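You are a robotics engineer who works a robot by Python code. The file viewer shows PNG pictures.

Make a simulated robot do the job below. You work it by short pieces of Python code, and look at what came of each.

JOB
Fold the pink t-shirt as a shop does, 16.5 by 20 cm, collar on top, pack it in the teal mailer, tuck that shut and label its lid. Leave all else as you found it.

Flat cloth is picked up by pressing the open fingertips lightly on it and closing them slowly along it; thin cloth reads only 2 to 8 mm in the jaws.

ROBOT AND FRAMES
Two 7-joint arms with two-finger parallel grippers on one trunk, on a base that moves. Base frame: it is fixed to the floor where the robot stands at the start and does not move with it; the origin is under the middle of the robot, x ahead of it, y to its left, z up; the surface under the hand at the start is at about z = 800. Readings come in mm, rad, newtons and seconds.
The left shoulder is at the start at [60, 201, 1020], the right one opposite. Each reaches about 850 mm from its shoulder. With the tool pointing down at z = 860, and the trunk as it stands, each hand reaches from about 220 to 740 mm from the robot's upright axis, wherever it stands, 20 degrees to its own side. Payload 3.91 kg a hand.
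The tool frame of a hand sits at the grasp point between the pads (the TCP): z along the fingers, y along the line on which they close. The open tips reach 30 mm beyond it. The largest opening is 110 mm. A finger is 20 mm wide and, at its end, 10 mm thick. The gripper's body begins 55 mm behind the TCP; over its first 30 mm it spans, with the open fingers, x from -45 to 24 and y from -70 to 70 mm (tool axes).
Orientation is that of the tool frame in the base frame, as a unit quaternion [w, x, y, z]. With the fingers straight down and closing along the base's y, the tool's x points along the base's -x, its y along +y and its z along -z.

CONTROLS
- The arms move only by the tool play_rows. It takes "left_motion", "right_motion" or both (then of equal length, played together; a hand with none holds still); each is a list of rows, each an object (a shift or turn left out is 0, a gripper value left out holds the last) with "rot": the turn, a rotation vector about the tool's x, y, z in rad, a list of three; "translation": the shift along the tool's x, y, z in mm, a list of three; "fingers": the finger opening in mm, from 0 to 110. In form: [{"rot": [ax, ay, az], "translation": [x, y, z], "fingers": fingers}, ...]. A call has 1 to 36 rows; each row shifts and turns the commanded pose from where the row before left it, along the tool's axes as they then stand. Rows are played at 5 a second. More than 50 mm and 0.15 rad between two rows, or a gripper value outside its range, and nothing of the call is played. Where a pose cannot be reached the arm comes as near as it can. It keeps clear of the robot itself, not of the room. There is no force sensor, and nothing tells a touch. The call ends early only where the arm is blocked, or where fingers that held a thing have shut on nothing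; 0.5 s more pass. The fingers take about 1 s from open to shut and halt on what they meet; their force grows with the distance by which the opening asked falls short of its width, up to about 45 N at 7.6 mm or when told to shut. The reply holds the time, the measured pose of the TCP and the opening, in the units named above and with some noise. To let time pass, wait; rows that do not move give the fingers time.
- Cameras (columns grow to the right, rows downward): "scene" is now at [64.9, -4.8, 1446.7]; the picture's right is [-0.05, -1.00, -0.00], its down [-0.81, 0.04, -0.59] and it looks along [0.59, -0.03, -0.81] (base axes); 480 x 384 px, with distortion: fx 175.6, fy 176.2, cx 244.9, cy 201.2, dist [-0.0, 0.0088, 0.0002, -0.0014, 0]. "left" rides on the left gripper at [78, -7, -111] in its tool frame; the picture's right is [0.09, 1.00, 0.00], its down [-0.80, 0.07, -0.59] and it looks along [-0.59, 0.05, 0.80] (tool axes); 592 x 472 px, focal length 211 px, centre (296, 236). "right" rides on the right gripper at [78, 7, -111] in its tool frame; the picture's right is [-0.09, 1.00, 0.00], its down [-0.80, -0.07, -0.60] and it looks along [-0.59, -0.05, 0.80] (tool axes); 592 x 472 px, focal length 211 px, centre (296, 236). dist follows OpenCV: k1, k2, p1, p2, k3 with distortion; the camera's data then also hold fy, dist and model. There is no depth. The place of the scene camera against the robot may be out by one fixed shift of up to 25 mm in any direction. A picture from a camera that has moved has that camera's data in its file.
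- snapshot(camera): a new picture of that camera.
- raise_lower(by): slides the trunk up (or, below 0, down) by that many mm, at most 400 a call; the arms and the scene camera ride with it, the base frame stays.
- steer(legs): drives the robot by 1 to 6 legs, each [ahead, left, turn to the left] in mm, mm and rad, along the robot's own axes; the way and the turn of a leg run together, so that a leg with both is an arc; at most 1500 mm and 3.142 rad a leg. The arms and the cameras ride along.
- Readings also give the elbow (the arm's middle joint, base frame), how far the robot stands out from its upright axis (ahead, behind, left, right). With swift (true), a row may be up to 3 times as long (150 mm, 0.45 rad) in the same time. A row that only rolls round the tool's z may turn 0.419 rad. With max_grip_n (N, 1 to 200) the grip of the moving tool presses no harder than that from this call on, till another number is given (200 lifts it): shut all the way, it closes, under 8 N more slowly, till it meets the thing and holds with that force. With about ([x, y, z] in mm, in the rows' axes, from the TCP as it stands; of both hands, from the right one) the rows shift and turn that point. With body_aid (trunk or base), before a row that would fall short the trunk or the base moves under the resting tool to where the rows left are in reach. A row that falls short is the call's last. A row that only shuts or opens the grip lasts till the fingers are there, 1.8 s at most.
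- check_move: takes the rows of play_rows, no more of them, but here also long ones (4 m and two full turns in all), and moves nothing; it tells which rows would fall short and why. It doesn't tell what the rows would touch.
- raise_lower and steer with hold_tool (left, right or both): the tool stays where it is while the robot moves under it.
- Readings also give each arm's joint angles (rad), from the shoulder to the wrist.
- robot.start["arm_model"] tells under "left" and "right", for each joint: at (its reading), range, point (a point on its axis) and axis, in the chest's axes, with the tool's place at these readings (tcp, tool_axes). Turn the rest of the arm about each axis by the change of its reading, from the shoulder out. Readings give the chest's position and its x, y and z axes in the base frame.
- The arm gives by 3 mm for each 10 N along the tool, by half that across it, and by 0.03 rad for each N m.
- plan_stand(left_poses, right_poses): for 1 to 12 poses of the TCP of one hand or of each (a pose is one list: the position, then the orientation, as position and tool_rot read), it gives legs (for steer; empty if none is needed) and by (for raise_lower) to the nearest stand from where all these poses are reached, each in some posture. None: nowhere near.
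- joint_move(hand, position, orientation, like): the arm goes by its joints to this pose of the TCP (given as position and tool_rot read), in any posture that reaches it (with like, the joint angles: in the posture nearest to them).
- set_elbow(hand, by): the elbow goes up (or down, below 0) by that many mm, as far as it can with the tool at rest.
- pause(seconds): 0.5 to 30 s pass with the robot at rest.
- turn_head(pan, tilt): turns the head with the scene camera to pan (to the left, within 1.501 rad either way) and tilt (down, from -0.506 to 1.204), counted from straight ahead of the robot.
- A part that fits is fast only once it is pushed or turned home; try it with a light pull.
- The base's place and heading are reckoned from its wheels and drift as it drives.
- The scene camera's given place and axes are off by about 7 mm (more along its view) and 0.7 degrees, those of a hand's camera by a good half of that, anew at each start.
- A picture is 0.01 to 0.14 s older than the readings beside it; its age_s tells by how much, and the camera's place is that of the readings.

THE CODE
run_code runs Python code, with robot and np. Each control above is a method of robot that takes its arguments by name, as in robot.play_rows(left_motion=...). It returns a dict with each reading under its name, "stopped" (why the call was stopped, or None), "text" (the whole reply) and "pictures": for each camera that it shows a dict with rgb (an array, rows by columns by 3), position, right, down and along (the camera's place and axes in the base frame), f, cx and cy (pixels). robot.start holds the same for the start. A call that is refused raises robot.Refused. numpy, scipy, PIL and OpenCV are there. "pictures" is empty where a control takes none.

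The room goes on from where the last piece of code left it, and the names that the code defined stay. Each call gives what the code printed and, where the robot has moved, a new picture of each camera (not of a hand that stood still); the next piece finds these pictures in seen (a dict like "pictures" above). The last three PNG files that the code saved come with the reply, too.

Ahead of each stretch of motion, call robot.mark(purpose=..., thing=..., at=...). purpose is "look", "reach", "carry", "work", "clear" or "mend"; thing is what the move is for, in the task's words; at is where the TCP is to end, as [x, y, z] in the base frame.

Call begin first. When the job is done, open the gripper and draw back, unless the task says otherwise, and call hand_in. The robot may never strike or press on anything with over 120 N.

Request:
begin()

```text
The code runs in /workdir/runs/start0.
time_s: 0.0
left_position: [418.4, 154.3, 943.1]
left_tool_rot: [0.001, 0.002, 1.0, 0.001]
left_width: 110.0
left_joint angles: [-0.274, 0.403, -0.038, 1.888, -0.4, 0.969, 0.482]
left_elbow: [188.0, 274.0, 1325.0]
right_position: [390.6, -212.4, 997.0]
right_tool_rot: [-0.002, -0.001, 1.0, 0.001]
right_width: 110.0
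right_joint angles: [-0.084, 0.19, 0.082, 1.908, -0.398, 1.138, 0.349]
right_elbow: [124.0, -310.0, 1334.0]
trunk travel left (down, up): [-464.0, 126.0]
robot x, y, heading: [3.1, -3.4, 0.002]
stands out: [470.0, 290.0, 340.0, 380.0]
chest position: [1.6, -0.2, 1020.1]
chest axes: [[1.0, 0.0, -0.0016], [0.0, 1.0, 0.0002], [0.0016, -0.0002, 1.0]]
head pan, tilt: [-0.049, 0.941]
at 0 s; pictures: scene, right, left
```

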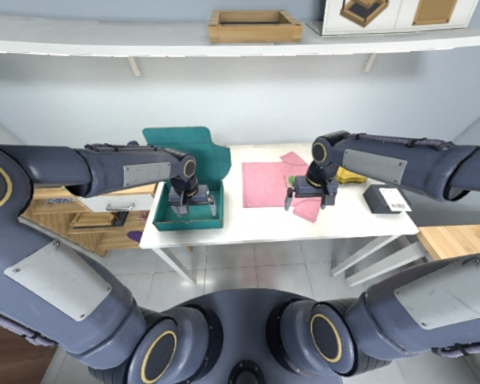

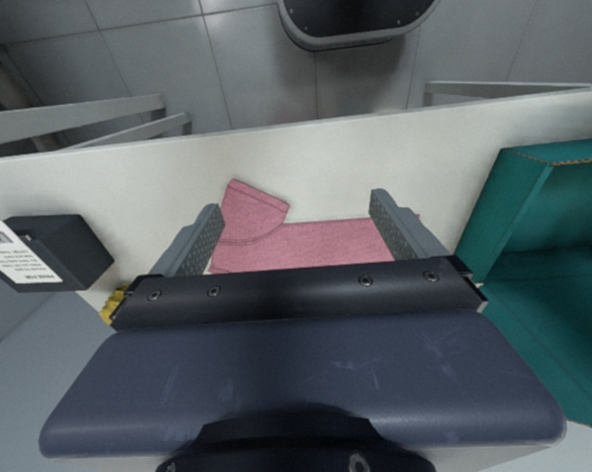

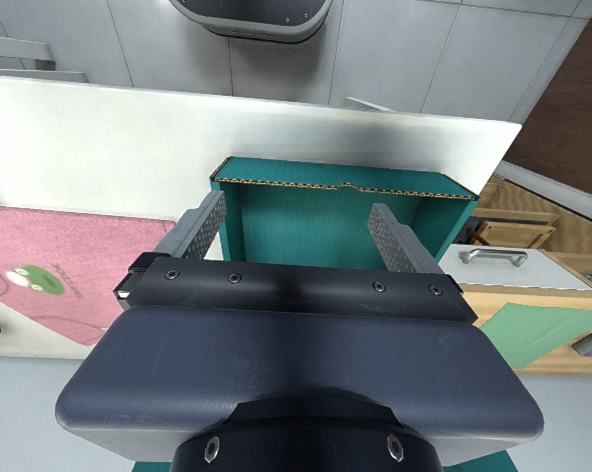

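```python
import cv2, os
from PIL import Image
s=robot.start
for k,v in s.items():
    if k not in('pictures','text'): print(k,v)
print(s['text'])
for k,p in s['pictures'].items():
    print(k,{a:b for a,b in p.items() if a!='rgb'})
def up(p,box,f,name):
    x0,y0,x1,y1=box
    im=p['rgb'][y0:y1,x0:x1]
    im=cv2.resize(im,None,fx=f,fy=f,interpolation=cv2.INTER_CUBIC)
    Image.fromarray(im).save(name)
up(s['pictures']['scene'],(120,100,440,270),4,'a.png')
print(os.listdir('.'), [m for m in dir(robot) if not m.startswith('_')])
```

```text
stopped None
time_s 0.0
left_position [418.4, 154.3, 943.1]
left_tool_rot [0.001, 0.002, 1.0, 0.001]
left_width 110.0
left_joint angles [-0.274, 0.403, -0.038, 1.888, -0.4, 0.969, 0.482]
left_elbow [188.0, 274.0, 1325.0]
right_position [390.6, -212.4, 997.0]
right_tool_rot [-0.002, -0.001, 1.0, 0.001]
right_width 110.0
right_joint angles [-0.084, 0.19, 0.082, 1.908, -0.398, 1.138, 0.349]
right_elbow [124.0, -310.0, 1334.0]
trunk travel left (down, up) [-464.0, 126.0]
robot x, y, heading [3.1, -3.4, 0.002]
stands out [470.0, 290.0, 340.0, 380.0]
chest position [1.6, -0.2, 1020.1]
chest axes [[1.0, 0.0, -0.0016], [0.0, 1.0, 0.0002], [0.0016, -0.0002, 1.0]]
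head pan, tilt [-0.049, 0.941]
arm_model {'left': {'at': [-0.27419, 0.40387, -0.03857, 1.88914, -0.39916, 0.96936, 0.48189], 'range': [[-2.25147, 2.25147], [-1.46608, 2.05949], [-2.56563, 2.56563], [0.03491, 2.6529], [-2.86234, 2.86234], [-2.00713, 2.00713], [-3.00197, 3.00197]], 'point': [[58.6, 146.4, -150.9], [58.4, 201.6, 0.3], [96.6, 223.4, 91.6], [185.8, 274.4, 304.8], [258.9, 236.1, 248.7], [414.3, 154.5, 129.4], [414.7, 154.6, 59.4]], 'axis': [[-0.0015, 0.3431, 0.9393], [0.2712, 0.9042, -0.3298], [-0.3769, -0.2155, -0.9008], [0.2369, 0.9178, -0.3187], [-0.7324, 0.3843, 0.562], [0.4664, 0.8846, 0.003], [-0.0055, -0.0005, 1.0]], 'slides': [False, False, False, False, False, False, False], 'tcp': [415.4, 154.6, -75.6], 'tool_axes': [[-1.0, 0.0034, -0.0055], [0.0034, 1.0, 0.0006], [0.0055, 0.0005, -1.0]]}, 'right': {'at': [-0.0843, 0.18972, 0.08221, 1.90764, -0.39706, 1.13761, 0.34959], 'range': [[-2.25147, 2.25147], [-1.46608, 2.05949], [-2.56563, 2.56563], [0.03491, 2.6529], [-2.86234, 2.86234], [-2.00713, 2.00713], [-3.00197, 3.00197]], 'point': [[58.6, -146.1, -150.8], [58.4, -201.2, 0.3], [77.3, -233.9, 94.5], [121.5, -310.0, 314.1], [206.6, -278.7, 272.3], [387.4, -212.4, 183.4], [387.5, -212.3, 113.4]], 'axis': [[0.0015, 0.3427, -0.9394], [-0.0848, 0.9361, 0.3414], [0.1865, -0.3217, 0.9283], [-0.1648, 0.9213, 0.3523], [0.8525, 0.3127, -0.4189], [-0.3438, 0.939, 0.0013], [0.0005, 0.0016, -1.0]], 'slides': [False, False, False, False, False, False, False], 'tcp': [387.5, -212.1, -21.6], 'tool_axes': [[-1.0, -0.0014, -0.0005], [-0.0014, 1.0, 0.0016], [0.0005, 0.0016, -1.0]]}}
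time_s: 0.0
left_position: [418.4, 154.3, 943.1]
left_tool_rot: [0.001, 0.002, 1.0, 0.001]
left_width: 110.0
left_joint angles: [-0.274, 0.403, -0.038, 1.888, -0.4, 0.969, 0.482]
left_elbow: [188.0, 274.0, 1325.0]
right_position: [390.6, -212.4, 997.0]
right_tool_rot: [-0.002, -0.001, 1.0, 0.001]
right_width: 110.0
right_joint angles: [-0.084, 0.19, 0.082, 1.908, -0.398, 1.138, 0.349]
right_elbow: [124.0, -310.0, 1334.0]
trunk travel left (down, up): [-464.0, 126.0]
robot x, y, heading: [3.1, -3.4, 0.002]
stands out: [470.0, 290.0, 340.0, 380.0]
chest position: [1.6, -0.2, 1020.1]
chest axes: [[1.0, 0.0, -0.0016], [0.0, 1.0, 0.0002], [0.0016, -0.0002, 1.0]]
head pan, tilt: [-0.049, 0.941]
scene {'position': array([  64.9,   -4.8, 1446.7]), 'right': array([-4.930e-02, -9.988e-01, -1.000e-04]), 'down': array([-0.8084,  0.0399, -0.5873]), 'along': array([ 0.5866, -0.0289, -0.8094]), 'f': 175.6, 'cx': 244.9, 'cy': 201.2, 'fy': 176.2, 'dist': array([-0.    ,  0.0088,  0.0002, -0.0014,  0.    ]), 'model': 'radial', 'age_s': 0.107}
right {'position': array([ 312. , -206.1, 1109.4]), 'right': array([0.0872, 0.9961, 0.0017]), 'down': array([ 0.8023, -0.0713,  0.5928]), 'along': array([ 0.5907, -0.0503, -0.8054]), 'f': 211.4, 'cx': 296.0, 'cy': 236.0, 'age_s': 0.124}
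left {'position': array([ 340.6,  147.6, 1054.8]), 'right': array([-8.400e-02,  9.964e-01,  6.000e-04]), 'down': array([0.7996, 0.0671, 0.5969]), 'along': array([ 0.5948,  0.0507, -0.8023]), 'f': 211.4, 'cx': 296.0, 'cy': 236.0, 'age_s': 0.116}
['now.json', '.link', '.new', 'a.png', '.mark', '.shown', 'printed.txt', 'pics'] ['Refused', 'start']
at 0 s; pictures: a.png
```

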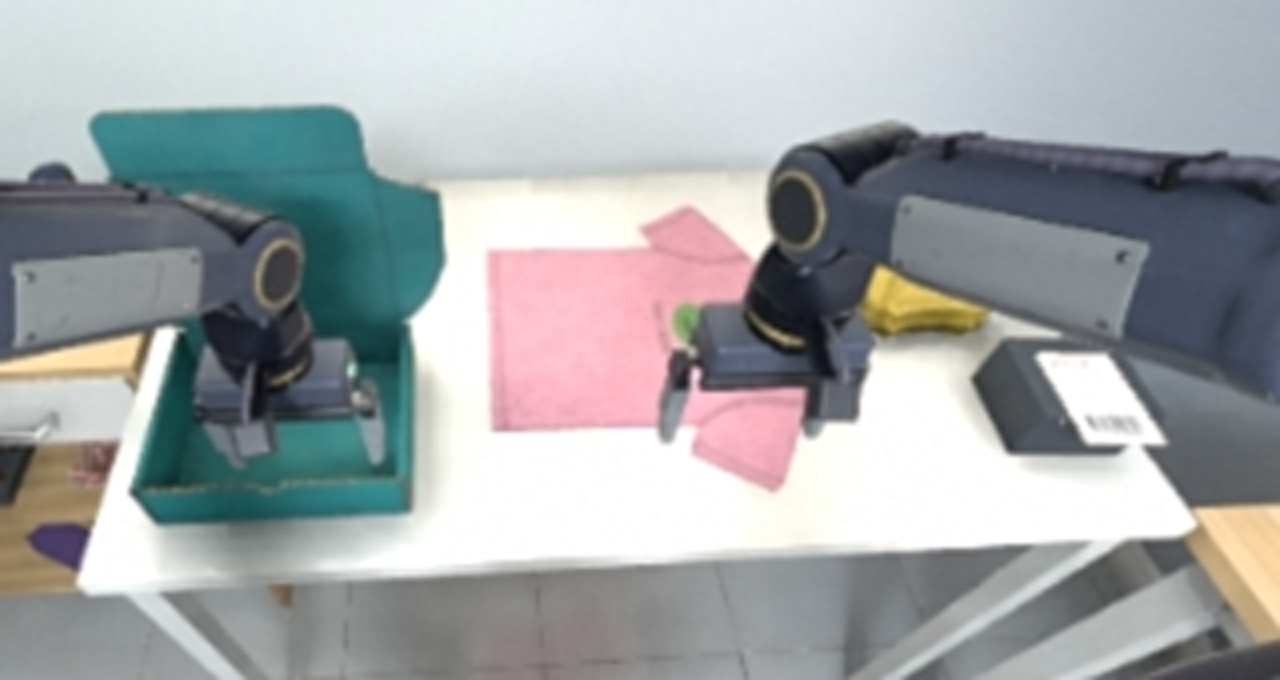

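```python
from scipy.spatial.transform import Rotation as Rot
def proj(p,P):
    P=np.asarray(P,float); d=P-p['position']
    x=d@p['right']; y=d@p['down']; z=d@p['along']
    z=np.where(z<1e-3,1e-3,z)
    x=x/z; y=y/z
    if 'dist' in p:
        k1,k2,p1,p2,k3=p['dist']; r2=x*x+y*y; q=1+k1*r2+k2*r2**2+k3*r2**3
        x,y=x*q+2*p1*x*y+p2*(r2+2*x*x), y*q+p1*(r2+2*y*y)+2*p2*x*y
    return np.stack([p['cx']+p['f']*x, p['cy']+p.get('fy',p['f'])*y],-1)
def ray(p,u,v):
    x=(u-p['cx'])/p['f']; y=(v-p['cy'])/p.get('fy',p['f'])
    if 'dist' in p:
        K=np.array([[p['f'],0,p['cx']],[0,p['fy'],p['cy']],[0,0,1]])
        x,y=cv2.undistortPoints(np.array([[[u,v]]],float),K,np.array(p['dist'],float))[0,0]
    d=x*p['right']+y*p['down']+p['along']; return d/np.linalg.norm(d)
def onz(p,u,v,z=800):
    d=ray(p,u,v); return p['position']+d*(z-p['position'][2])/d[2]
def tri(obs):
    A=np.zeros((3,3));b=np.zeros(3)
    for p,u,v in obs:
        d=ray(p,u,v);M=np.eye(3)-np.outer(d,d);A+=M;b+=M@p['position']
    X=np.linalg.solve(A,b)
    return X,[np.round(proj(p,X)-[u,v],1) for p,u,v in obs]
def ortho(p,xr,yr,z=800,s=2,name=None,grid=50):
    xs=np.arange(xr[1],xr[0],-1/s); ys=np.arange(yr[1],yr[0],-1/s)
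    X,Y=np.meshgrid(xs,ys,indexing='ij')
    uv=proj(p,np.stack([X,Y,np.full_like(X,z)],-1)).astype(np.float32)
    im=cv2.remap(p['rgb'],uv[...,0],uv[...,1],cv2.INTER_CUBIC).copy()
    if grid:
        ov=im.copy()
        for x in range(int(np.ceil(xr[0]/grid))*grid,int(xr[1])+1,grid):
            r=int((xr[1]-x)*s); cv2.line(ov,(0,r),(im.shape[1],r),(0,0,255),1); cv2.putText(im,str(x),(2,r-2),0,.45,(255,0,0),1);cv2.putText(ov,str(x),(2,r-2),0,.45,(255,0,0),1)
        for y in range(int(np.ceil(yr[0]/grid))*grid,int(yr[1])+1,grid):
            c=int((yr[1]-y)*s); cv2.line(ov,(c,0),(c,im.shape[0]),(0,0,255),1); cv2.putText(im,str(y),(c+2,12),0,.45,(255,0,0),1);cv2.putText(ov,str(y),(c+2,12),0,.45,(255,0,0),1)
        im=cv2.addWeighted(im,.7,ov,.3,0)
    if name: Image.fromarray(im).save(name)
    return im
P0=s['pictures']
ortho(P0['scene'],(250,800),(-700,450),s=1.3,name='a.png')
ortho(P0['left'],(250,800),(-400,450),s=1.5,name='b.png')
ortho(P0['right'],(250,800),(-700,250),s=1.5,name='c.png')
```

```text
at 0 s; pictures: a.png, b.png, c.png
```

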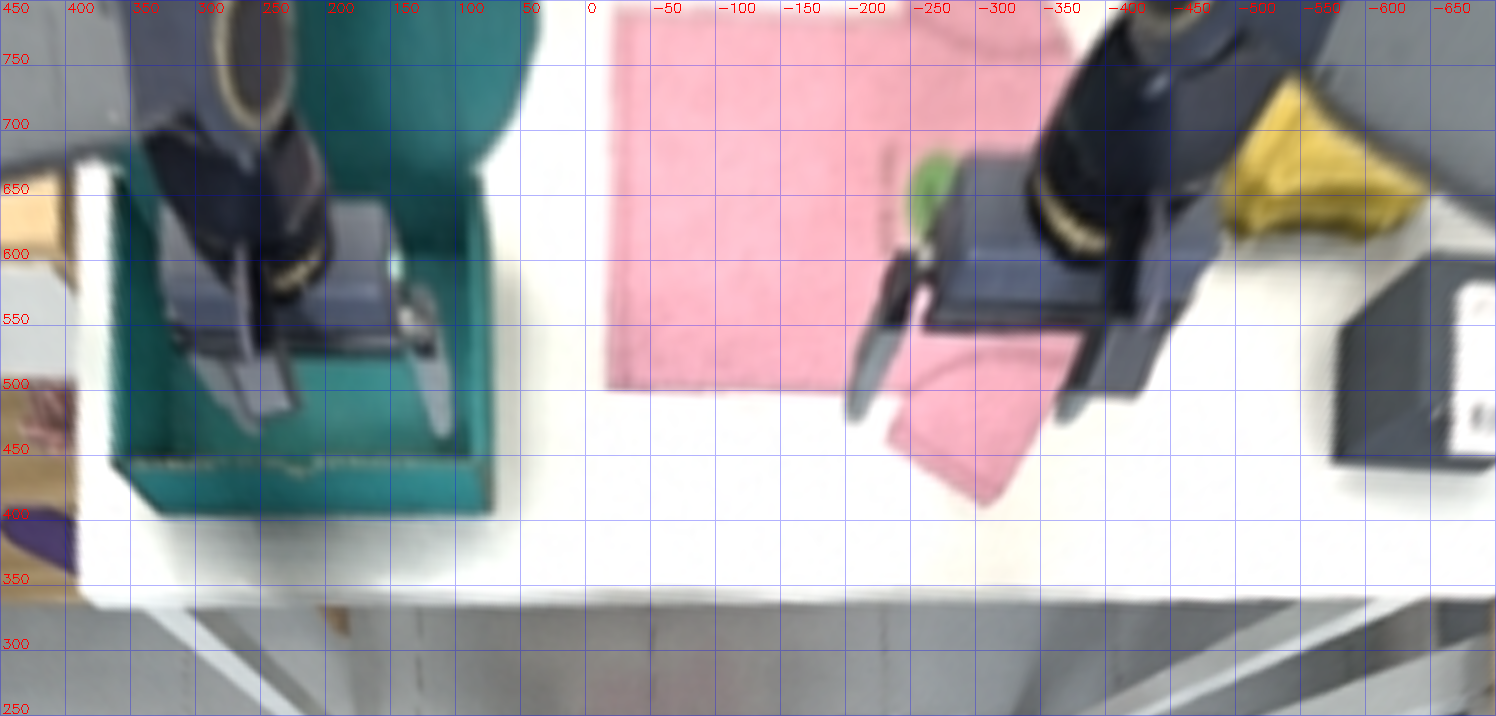

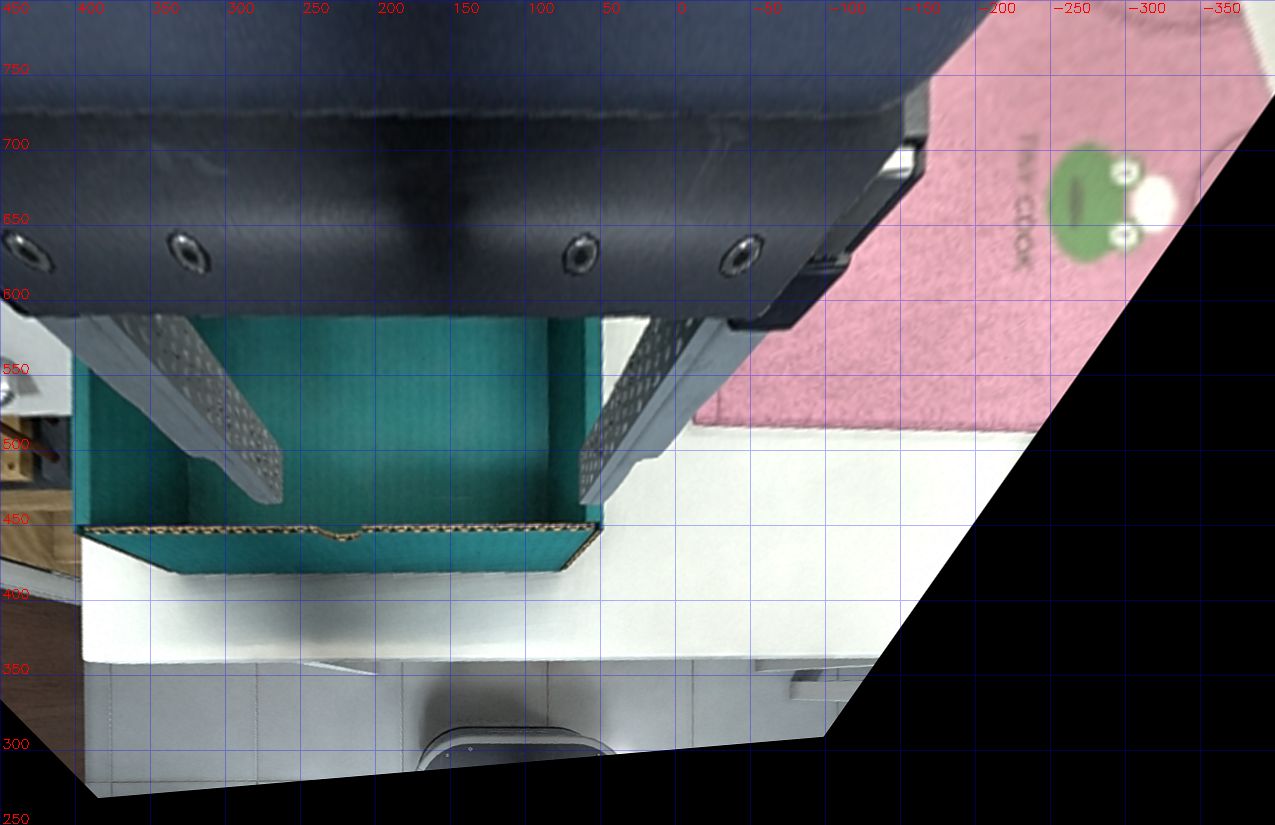

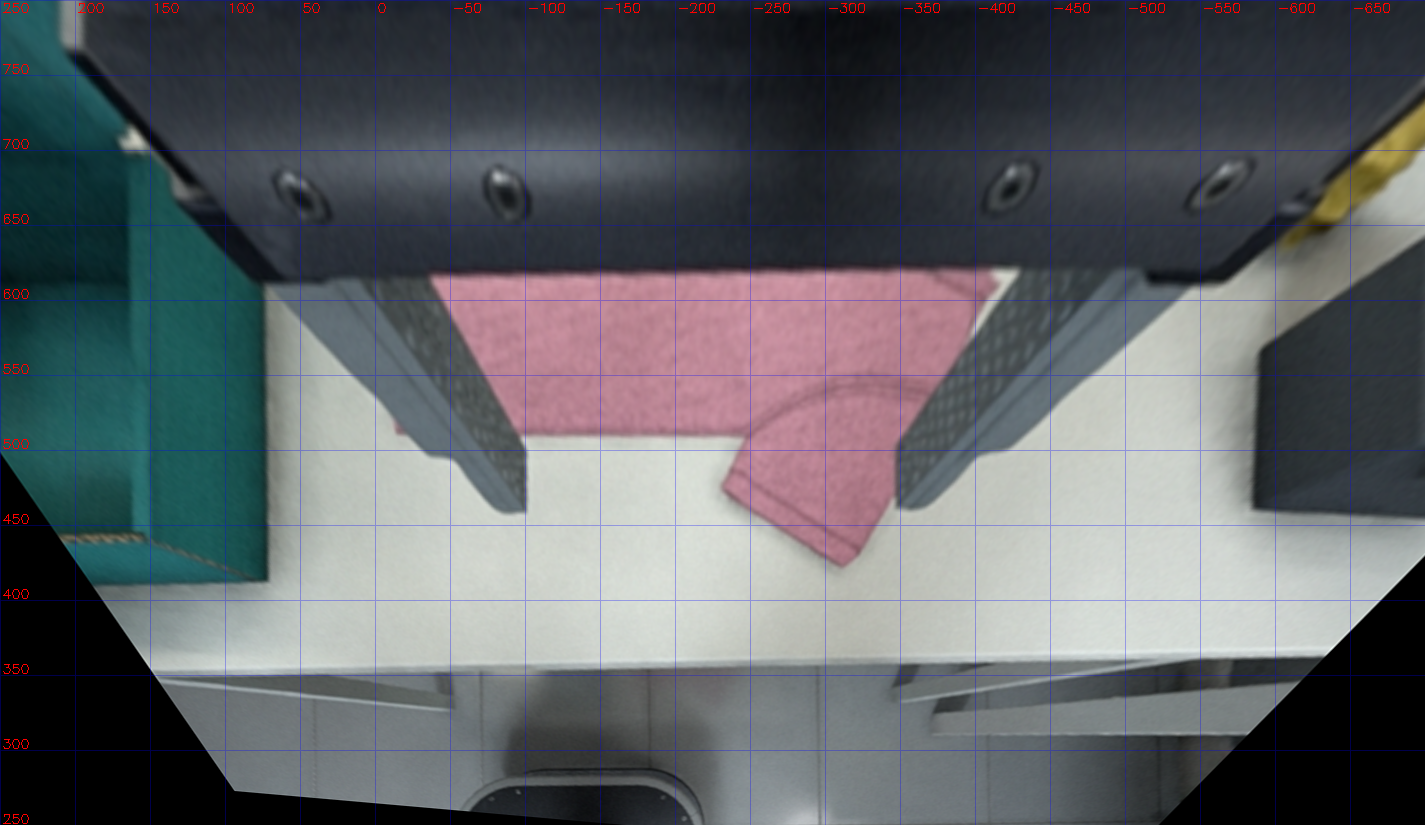

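```python
def snap(cam,n=1):
    ps=[robot.snapshot(camera=cam)['pictures'][cam] for i in range(n)]
    p=dict(ps[-1])
    p['rgb']=np.mean([q['rgb'].astype(float) for q in ps],0).round().astype(np.uint8)
    for k in('position','right','down','along'): p[k]=np.mean([q[k] for q in ps],0)
    return p
S0=snap('scene',6);L0=snap('left',4);R0=snap('right',4)
ortho(S0,(300,1100),(-800,450),s=1.2,name='a.png')
up(L0,(0,130,520,380),3,'b.png')
up(R0,(0,100,592,350),2.6,'c.png')
```

```text
at 0 s; pictures: a.png, b.png, c.png
```

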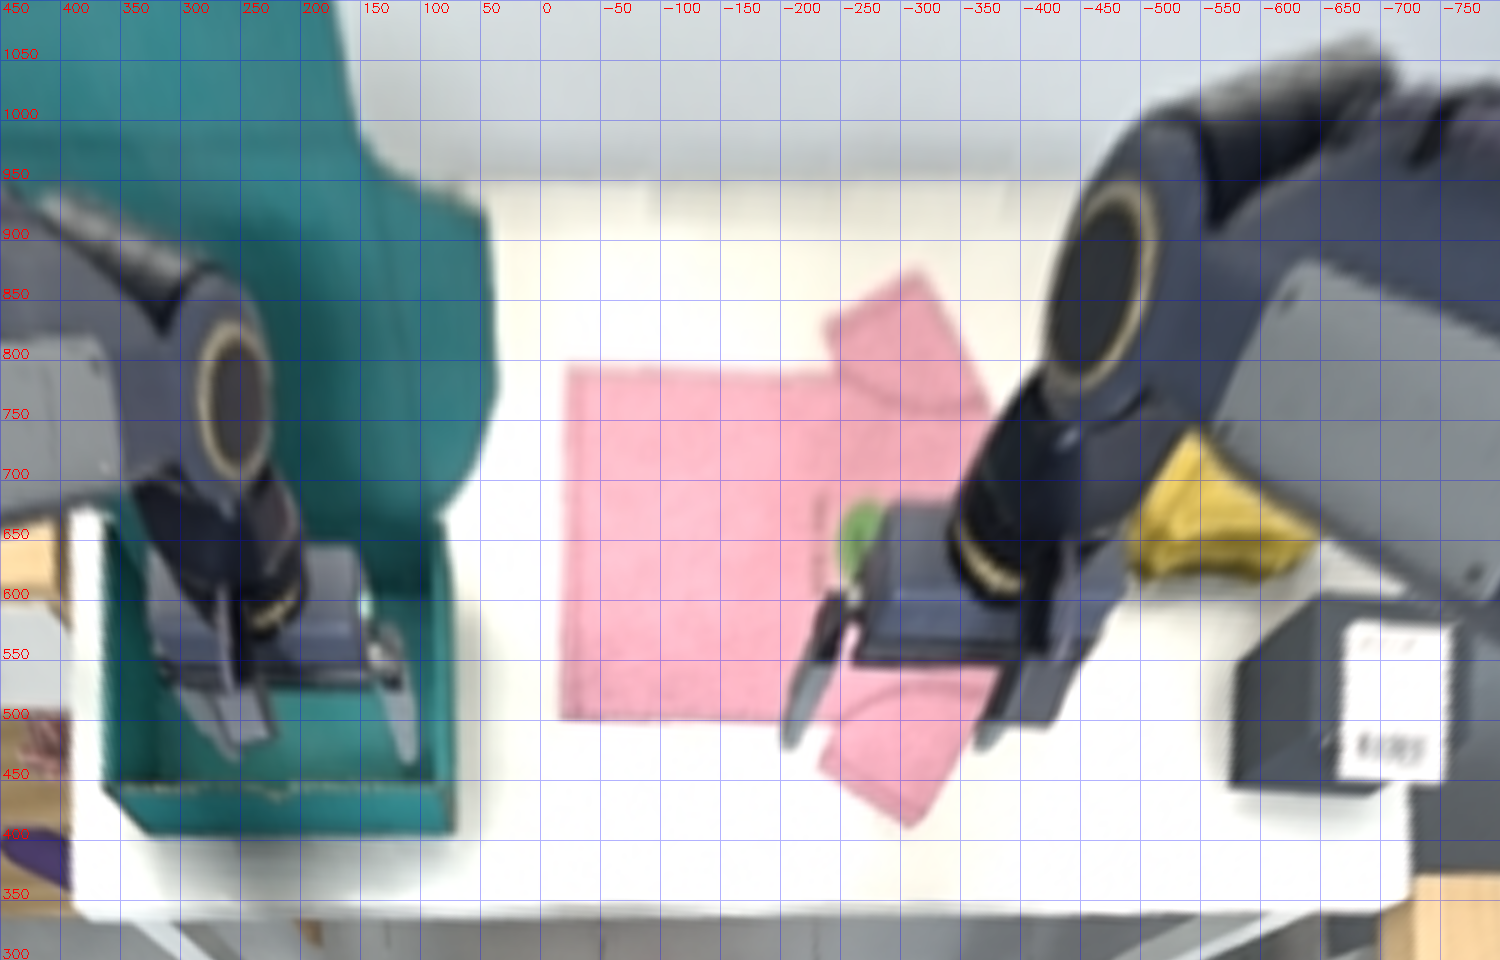

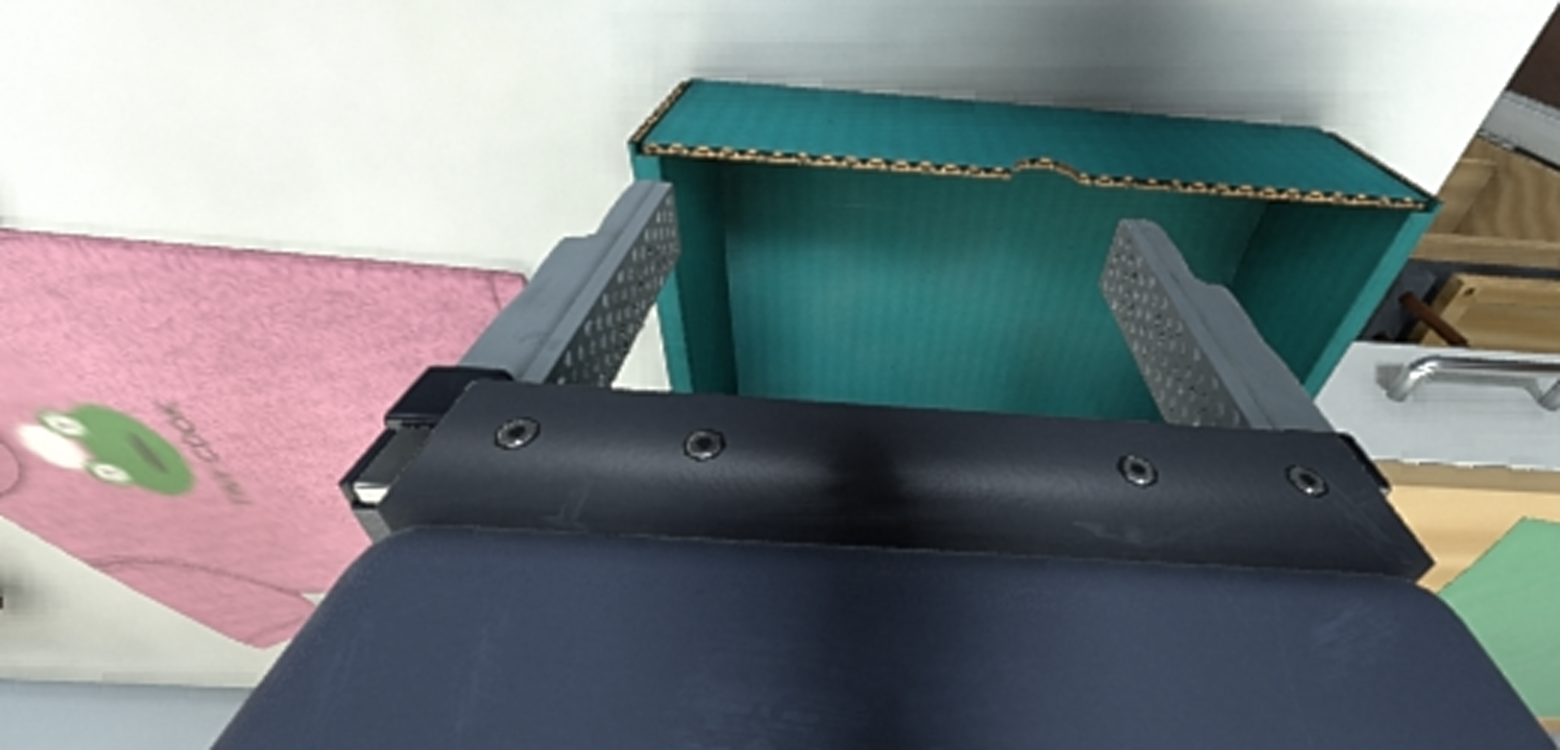

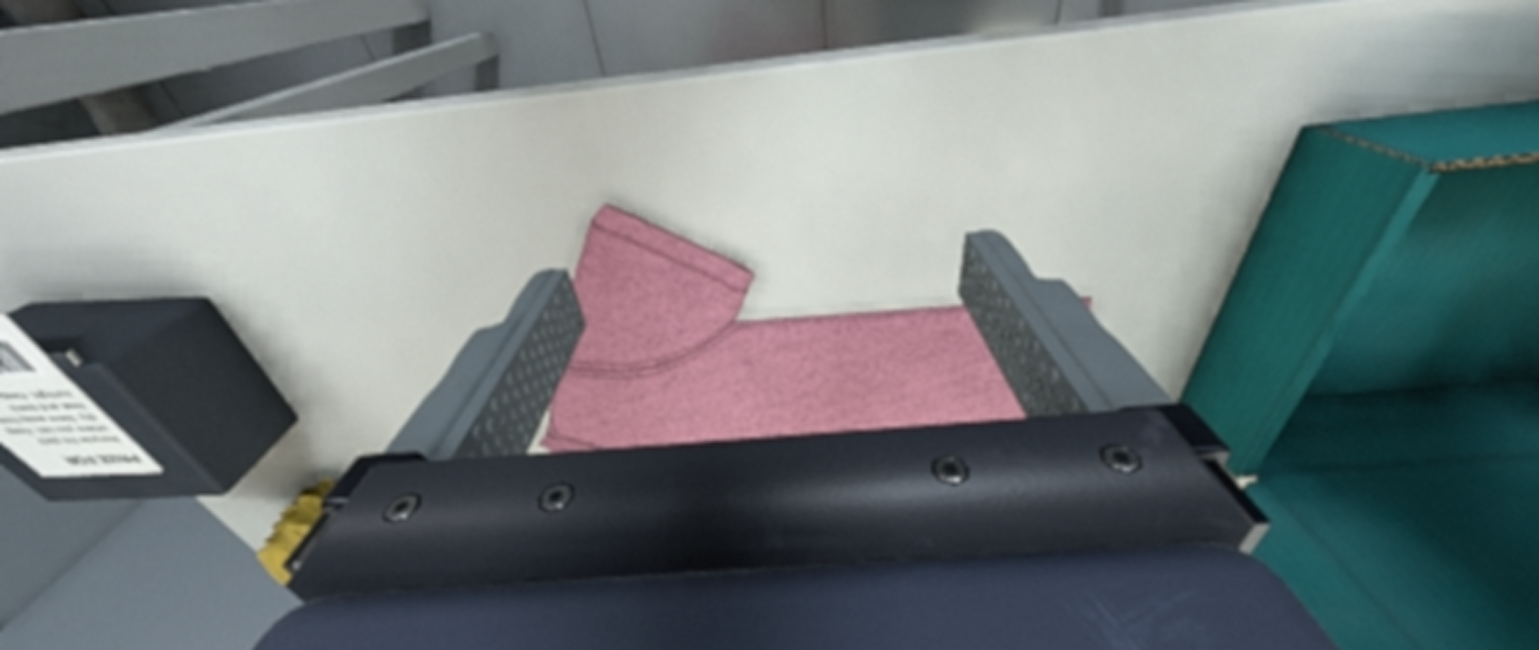

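```python
def uc(box,f,u,v): return ((u+.5)/f-.5+box[0],(v+.5)/f-.5+box[1])
bl=(0,130);br=(0,100);bs=(120,100)
for nm,a,b,c in [('box bot',(692,79),(1303,127),(410,512)),('box top',(632,145),(1424,166),(412,480)),('hem',(524,274),(1091,296),(492,431))]:
    X,e=tri([(L0,*uc(bl,3,*a)),(R0,*uc(br,2.6,*b))]); print(nm,X.round(1),e, 'scene',onz(S0,*uc(bs,4,*c),X[2]).round(1))
for a in [(1330,130),(1440,203)]: print(onz(L0,*uc(bl,3,*a),800).round(1),onz(L0,*uc(bl,3,*a),865).round(1))
ortho(L0,(480,920),(-480,0),s=2.4,name='a.png')
```

```text
box bot [417.5  76.5 796.4] [array([ 0. , -2.6]), array([-0.6,  2.2])] scene [406.8  72.4 796.4]
box top [417.   75.5 866. ] [array([-0.1, -3.7]), array([-0.6,  3. ])] scene [403.9  63.1 866. ]
hem [515.2 -11.8 798.1] [array([ 0. , -2.1]), array([0.1, 1.7])] scene [501.7 -16.2 798.1]
[418.1 335.8 800. ] [398.3 287.8 865. ]
[445.6 400.5 800. ] [418.9 336.  865. ]
at 0 s; pictures: a.png
```

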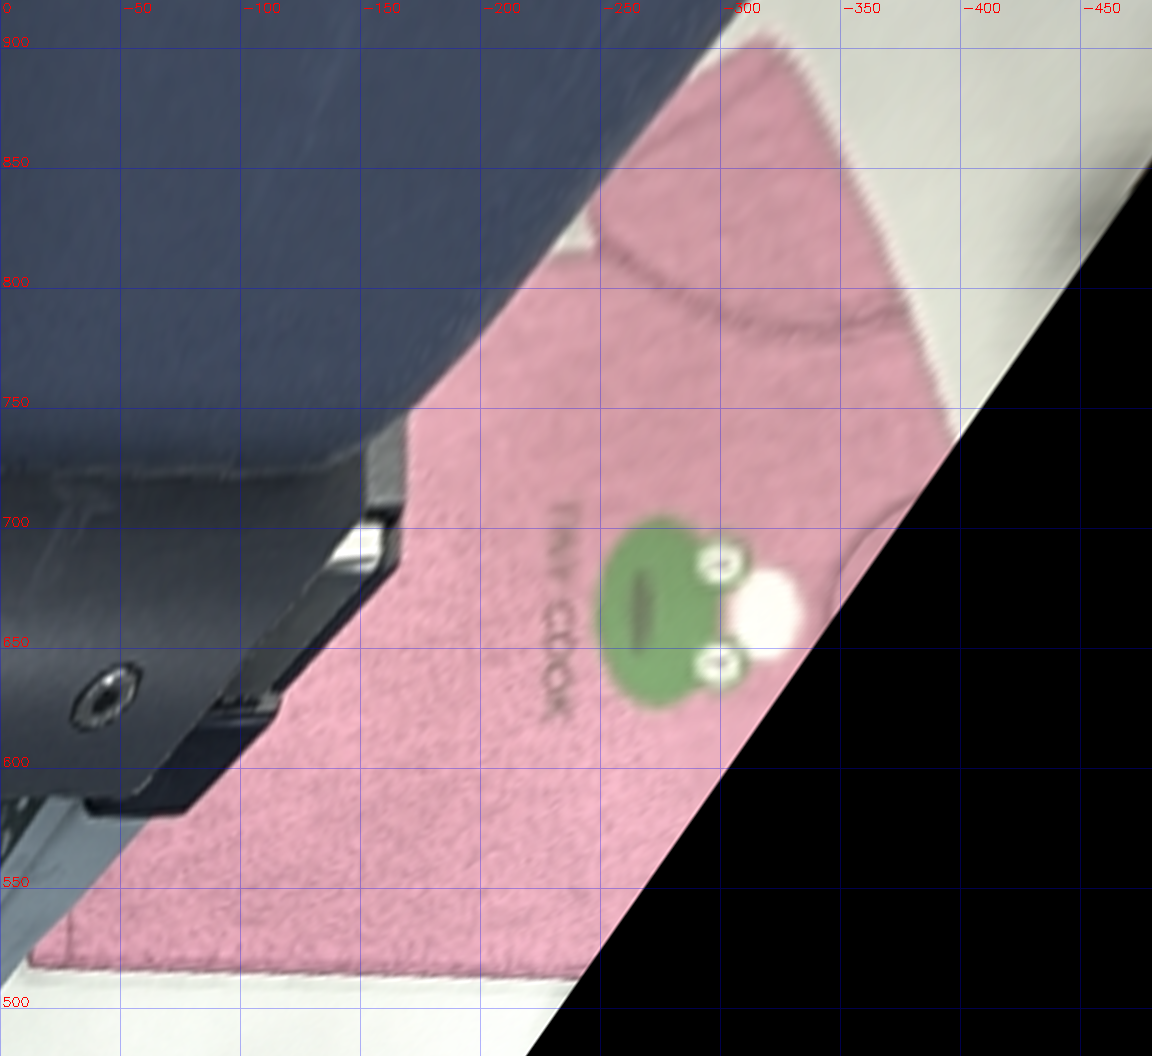

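```python
from scipy.interpolate import PchipInterpolator, CubicSpline
from scipy.spatial.transform import Slerp, RotationSpline
def q2R(q): return Rot.from_quat([q[1],q[2],q[3],q[0]])
def R2q(R):
    x,y,z,w=R.as_quat(); return [float(w),float(x),float(y),float(z)]
RD=Rot.from_matrix(np.diag([-1.,1,-1]))
def ori(yaw=0,ry=0,rx=0):
    # yaw about base z, then lean about base y (ry>0: fingers point to -x), then about base x (rx>0: fingers point to +y); degrees
    return Rot.from_euler('x',rx,degrees=True)*Rot.from_euler('y',ry,degrees=True)*Rot.from_euler('z',yaw,degrees=True)*RD
last=dict(robot.start)
cmd={}
def sync(r,hands=('left','right')):
    for h in hands: cmd[h]=[np.array(r[h+'_position'],float),q2R(r[h+'_tool_rot']),cmd[h][2] if h in cmd else r[h+'_width']]
sync(last)
def show(r):
    global last
    last=r
    print('t',r['time_s'],'stopped',r['stopped'],'base',r['robot x, y, heading'],'chest z',r['chest position'][2])
    for h in('left','right'):
        p=np.array(r[h+'_position']); e=(cmd[h][1].inv()*q2R(r[h+'_tool_rot'])).as_rotvec()
        print(' ',h,p,'err',(p-cmd[h][0]).round(1),e.round(3),'w',r[h+'_width'],'elb',r[h+'_elbow'],'q',r[h+'_joint angles'])
    extra=[l for l in r['text'].split('\n') if not any(l.startswith(k) for k in('time_s','left_','right_','trunk travel','robot x','stands out','chest','head pan'))]
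    if extra: print('  ',extra)
def TIP(p,R): return np.array(p,float)-R.apply([0,0,30.])   # TCP for a given fingertip point
def traj(h,wps,start=None):
    # wps: (rows, pos, R, fingers); None keeps. Smooth (pchip) through the points.
    p,R,f=start or cmd[h]; T=[0];Ps=[p];Rs=[R];Fs=[f]
    for n,pp,RR,ff in wps:
        T.append(T[-1]+n);Ps.append(Ps[-1] if pp is None else np.array(pp,float));Rs.append(Rs[-1] if RR is None else RR);Fs.append(Fs[-1] if ff is None else ff)
    t=np.arange(1,T[-1]+1)
    P=PchipInterpolator(T,np.array(Ps))(t); RR=Slerp(T,Rot.concatenate(Rs))(t); F=np.interp(t,T,Fs)
    return [[P[i],RR[i],float(F[i])] for i in range(len(t))]
def rows(h,poses,start=None):
    p,R,f=start or cmd[h]; out=[]
    for pp,RR,ff in poses:
        d={'translation':[float(a) for a in R.inv().apply(pp-p)],'rot':[float(a) for a in (R.inv()*RR).as_rotvec()]}
        if abs(ff-f)>1e-6: d['fingers']=float(ff)
        out.append(d); p,R,f=pp,RR,ff
    return out
def prep(L,R):
    PP={h:v for h,v in(('left',L),('right',R)) if v}
    n=max(len(v) for v in PP.values())
    return {h:v+[v[-1]]*(n-len(v)) for h,v in PP.items()},n
def check(L=None,R=None):
    PP,n=prep(L,R)
    for h,v in PP.items():
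        rr=rows(h,v); print(h,n,'rows; max step',round(max(np.linalg.norm(a['translation']) for a in rr),1),round(max(np.linalg.norm(a['rot']) for a in rr),3))
    k=int(np.ceil(n/36)); idx=sorted(set(list(range(k-1,n,k))[-35:]+[n-1])) if k>1 else range(n)
    r=robot.check_move(**{h+'_motion':rows(h,[v[i] for i in idx]) for h,v in PP.items()})
    print(r['text'][:900]); return r
def play(L=None,R=None,**kw):
    PP,n=prep(L,R)
    for h,v in PP.items():
        for a in rows(h,v):
            ro=np.array(a['rot'])
            assert np.linalg.norm(a['translation'])<=50 and np.linalg.norm(ro)<=.15,(h,a)
    for i in range(0,n,36):
        r=robot.play_rows(**{h+'_motion':rows(h,v[i:i+36]) for h,v in PP.items()},**kw)
        for h,v in PP.items(): cmd[h]=list(v[i:i+36][-1])
        if r['stopped']: break
    show(r); return r
robot.mark(purpose='reach',thing='pink t-shirt',at=[528,-46,943])
r=robot.steer(legs=[[110,-205,0]]); sync(r); show(r)
```

```text
t 2.1 stopped None base [106.6, -209.1, -0.002] chest z 1020.1
  left [525.7 -60.2 942.8] err [0. 0. 0.] [0. 0. 0.] w 110.0 elb [295.0, 60.0, 1324.0] q [-0.274, 0.405, -0.038, 1.888, -0.4, 0.97, 0.482]
  right [ 497.8 -427.   997.2] err [0. 0. 0.] [0. 0. 0.] w 110.0 elb [231.0, -524.0, 1334.0] q [-0.084, 0.19, 0.082, 1.906, -0.396, 1.14, 0.349]
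at 2 s; pictures: scene, right, left
```

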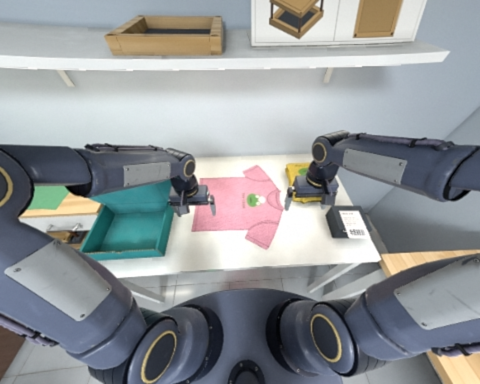

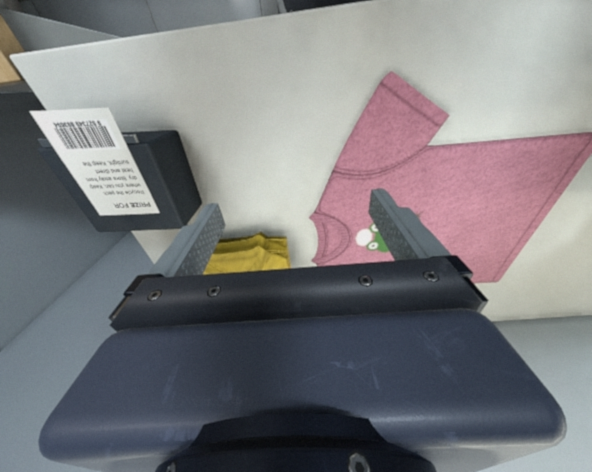

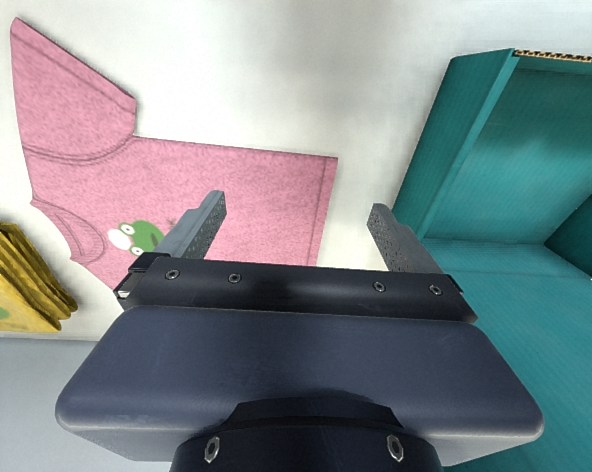

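```python
S1=snap('scene',6);L1=snap('left',4);R1=snap('right',4)
ortho(S1,(330,1000),(-760,400),s=1.3,name='a.png',z=800)
ortho(L1,(380,900),(-560,120),s=2,name='b.png',z=800)
ortho(R1,(380,900),(-560,120),s=2,name='c.png',z=800)
print(L1['position'],R1['position'],S1['position'])
```

```text
[ 448.1  -66.9 1054.7] [ 419.3 -420.7 1109.6] [ 172.1 -219.2 1446.6]
at 2 s; pictures: a.png, b.png, c.png
```

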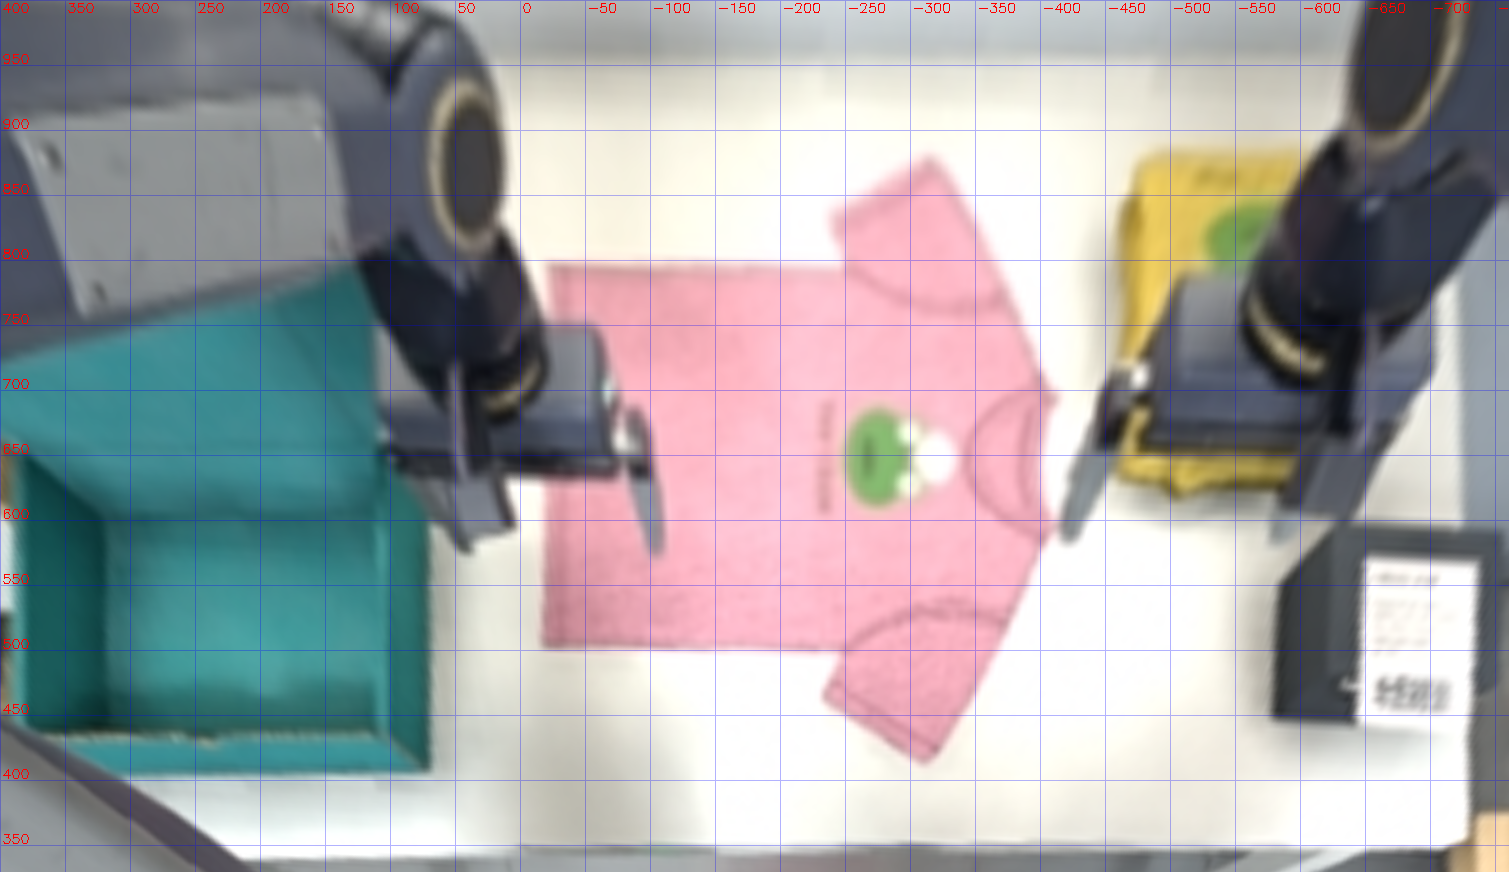

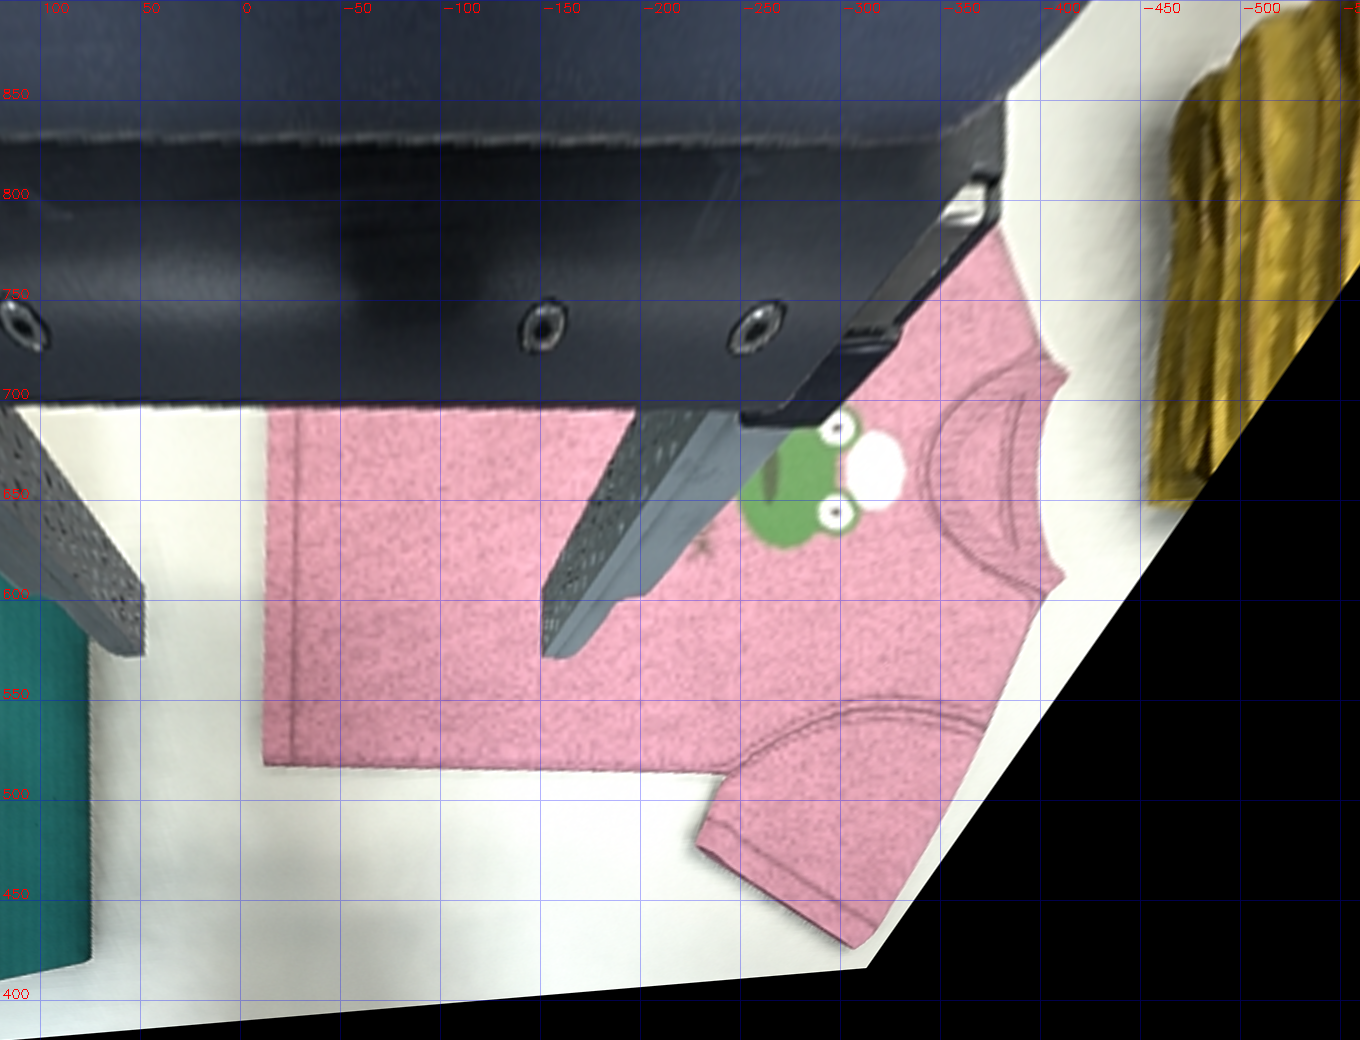

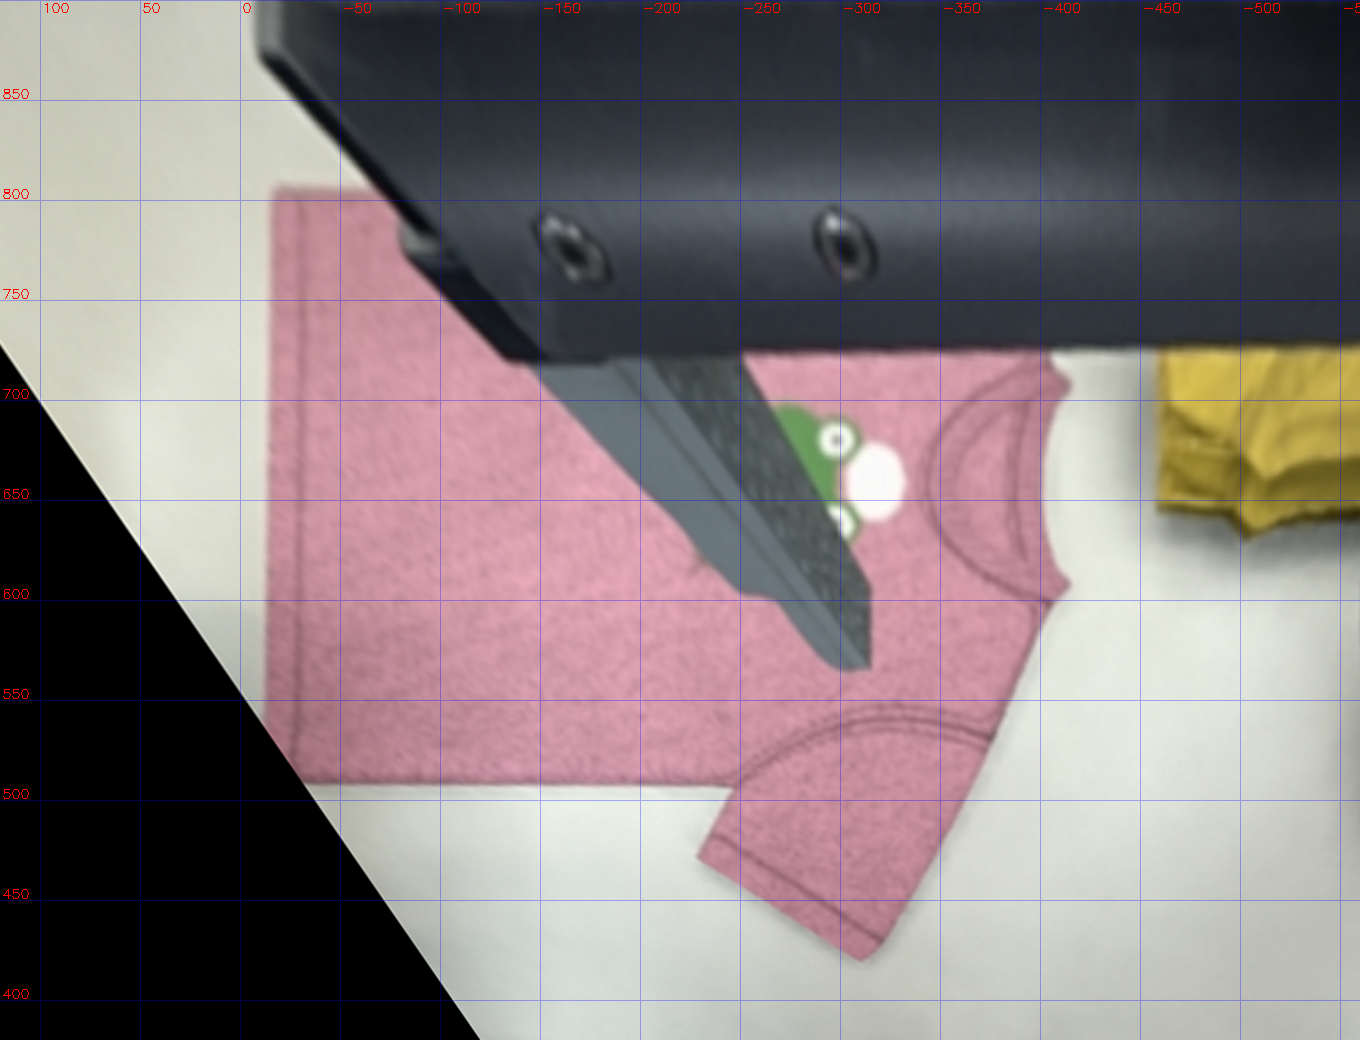

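```python
L=traj('left',[(12,[581,-37,846],ori(90),46)]); R=traj('right',[(12,[579,-370,846],ori(90),46)])
r=check(L,R)
robot.mark(purpose='reach',thing='pink t-shirt',at=[581,-37,846])
r=play(L,R)
L2=snap('left',3);R2=snap('right',3)
ortho(L2,(440,760),(-200,120),s=3,name='b.png',z=800,grid=20)
ortho(R2,(400,800),(-540,-220),s=3,name='c.png',z=800,grid=20)
```

```text
left 12 rows; max step 9.5 0.131
right 12 rows; max step 15.1 0.131
every row is in reach
t 5.7 stopped None base [106.6, -209.2, -0.002] chest z 1020.1
  left [580.1 -37.1 846.1] err [-0.9 -0.1  0.1] [0.004 0.001 0.   ] w 46.1 elb [374.0, -5.0, 1287.0] q [-0.387, 0.723, -0.415, 1.772, -0.119, 0.712, 1.724]
  right [ 578.  -369.8  846.9] err [-1.   0.2  0.9] [ 0.004  0.004 -0.   ] w 46.2 elb [388.0, -515.0, 1256.0] q [0.059, 0.714, 0.262, 1.772, -0.716, 0.86, -0.899]
   ["left joints allow a turn about the tool's z of: [5.411, -2.269]", "right joints allow a turn about the tool's z of: [5.236, -2.269]"]
at 6 s; pictures: scene, right, left, b.png, c.png
```

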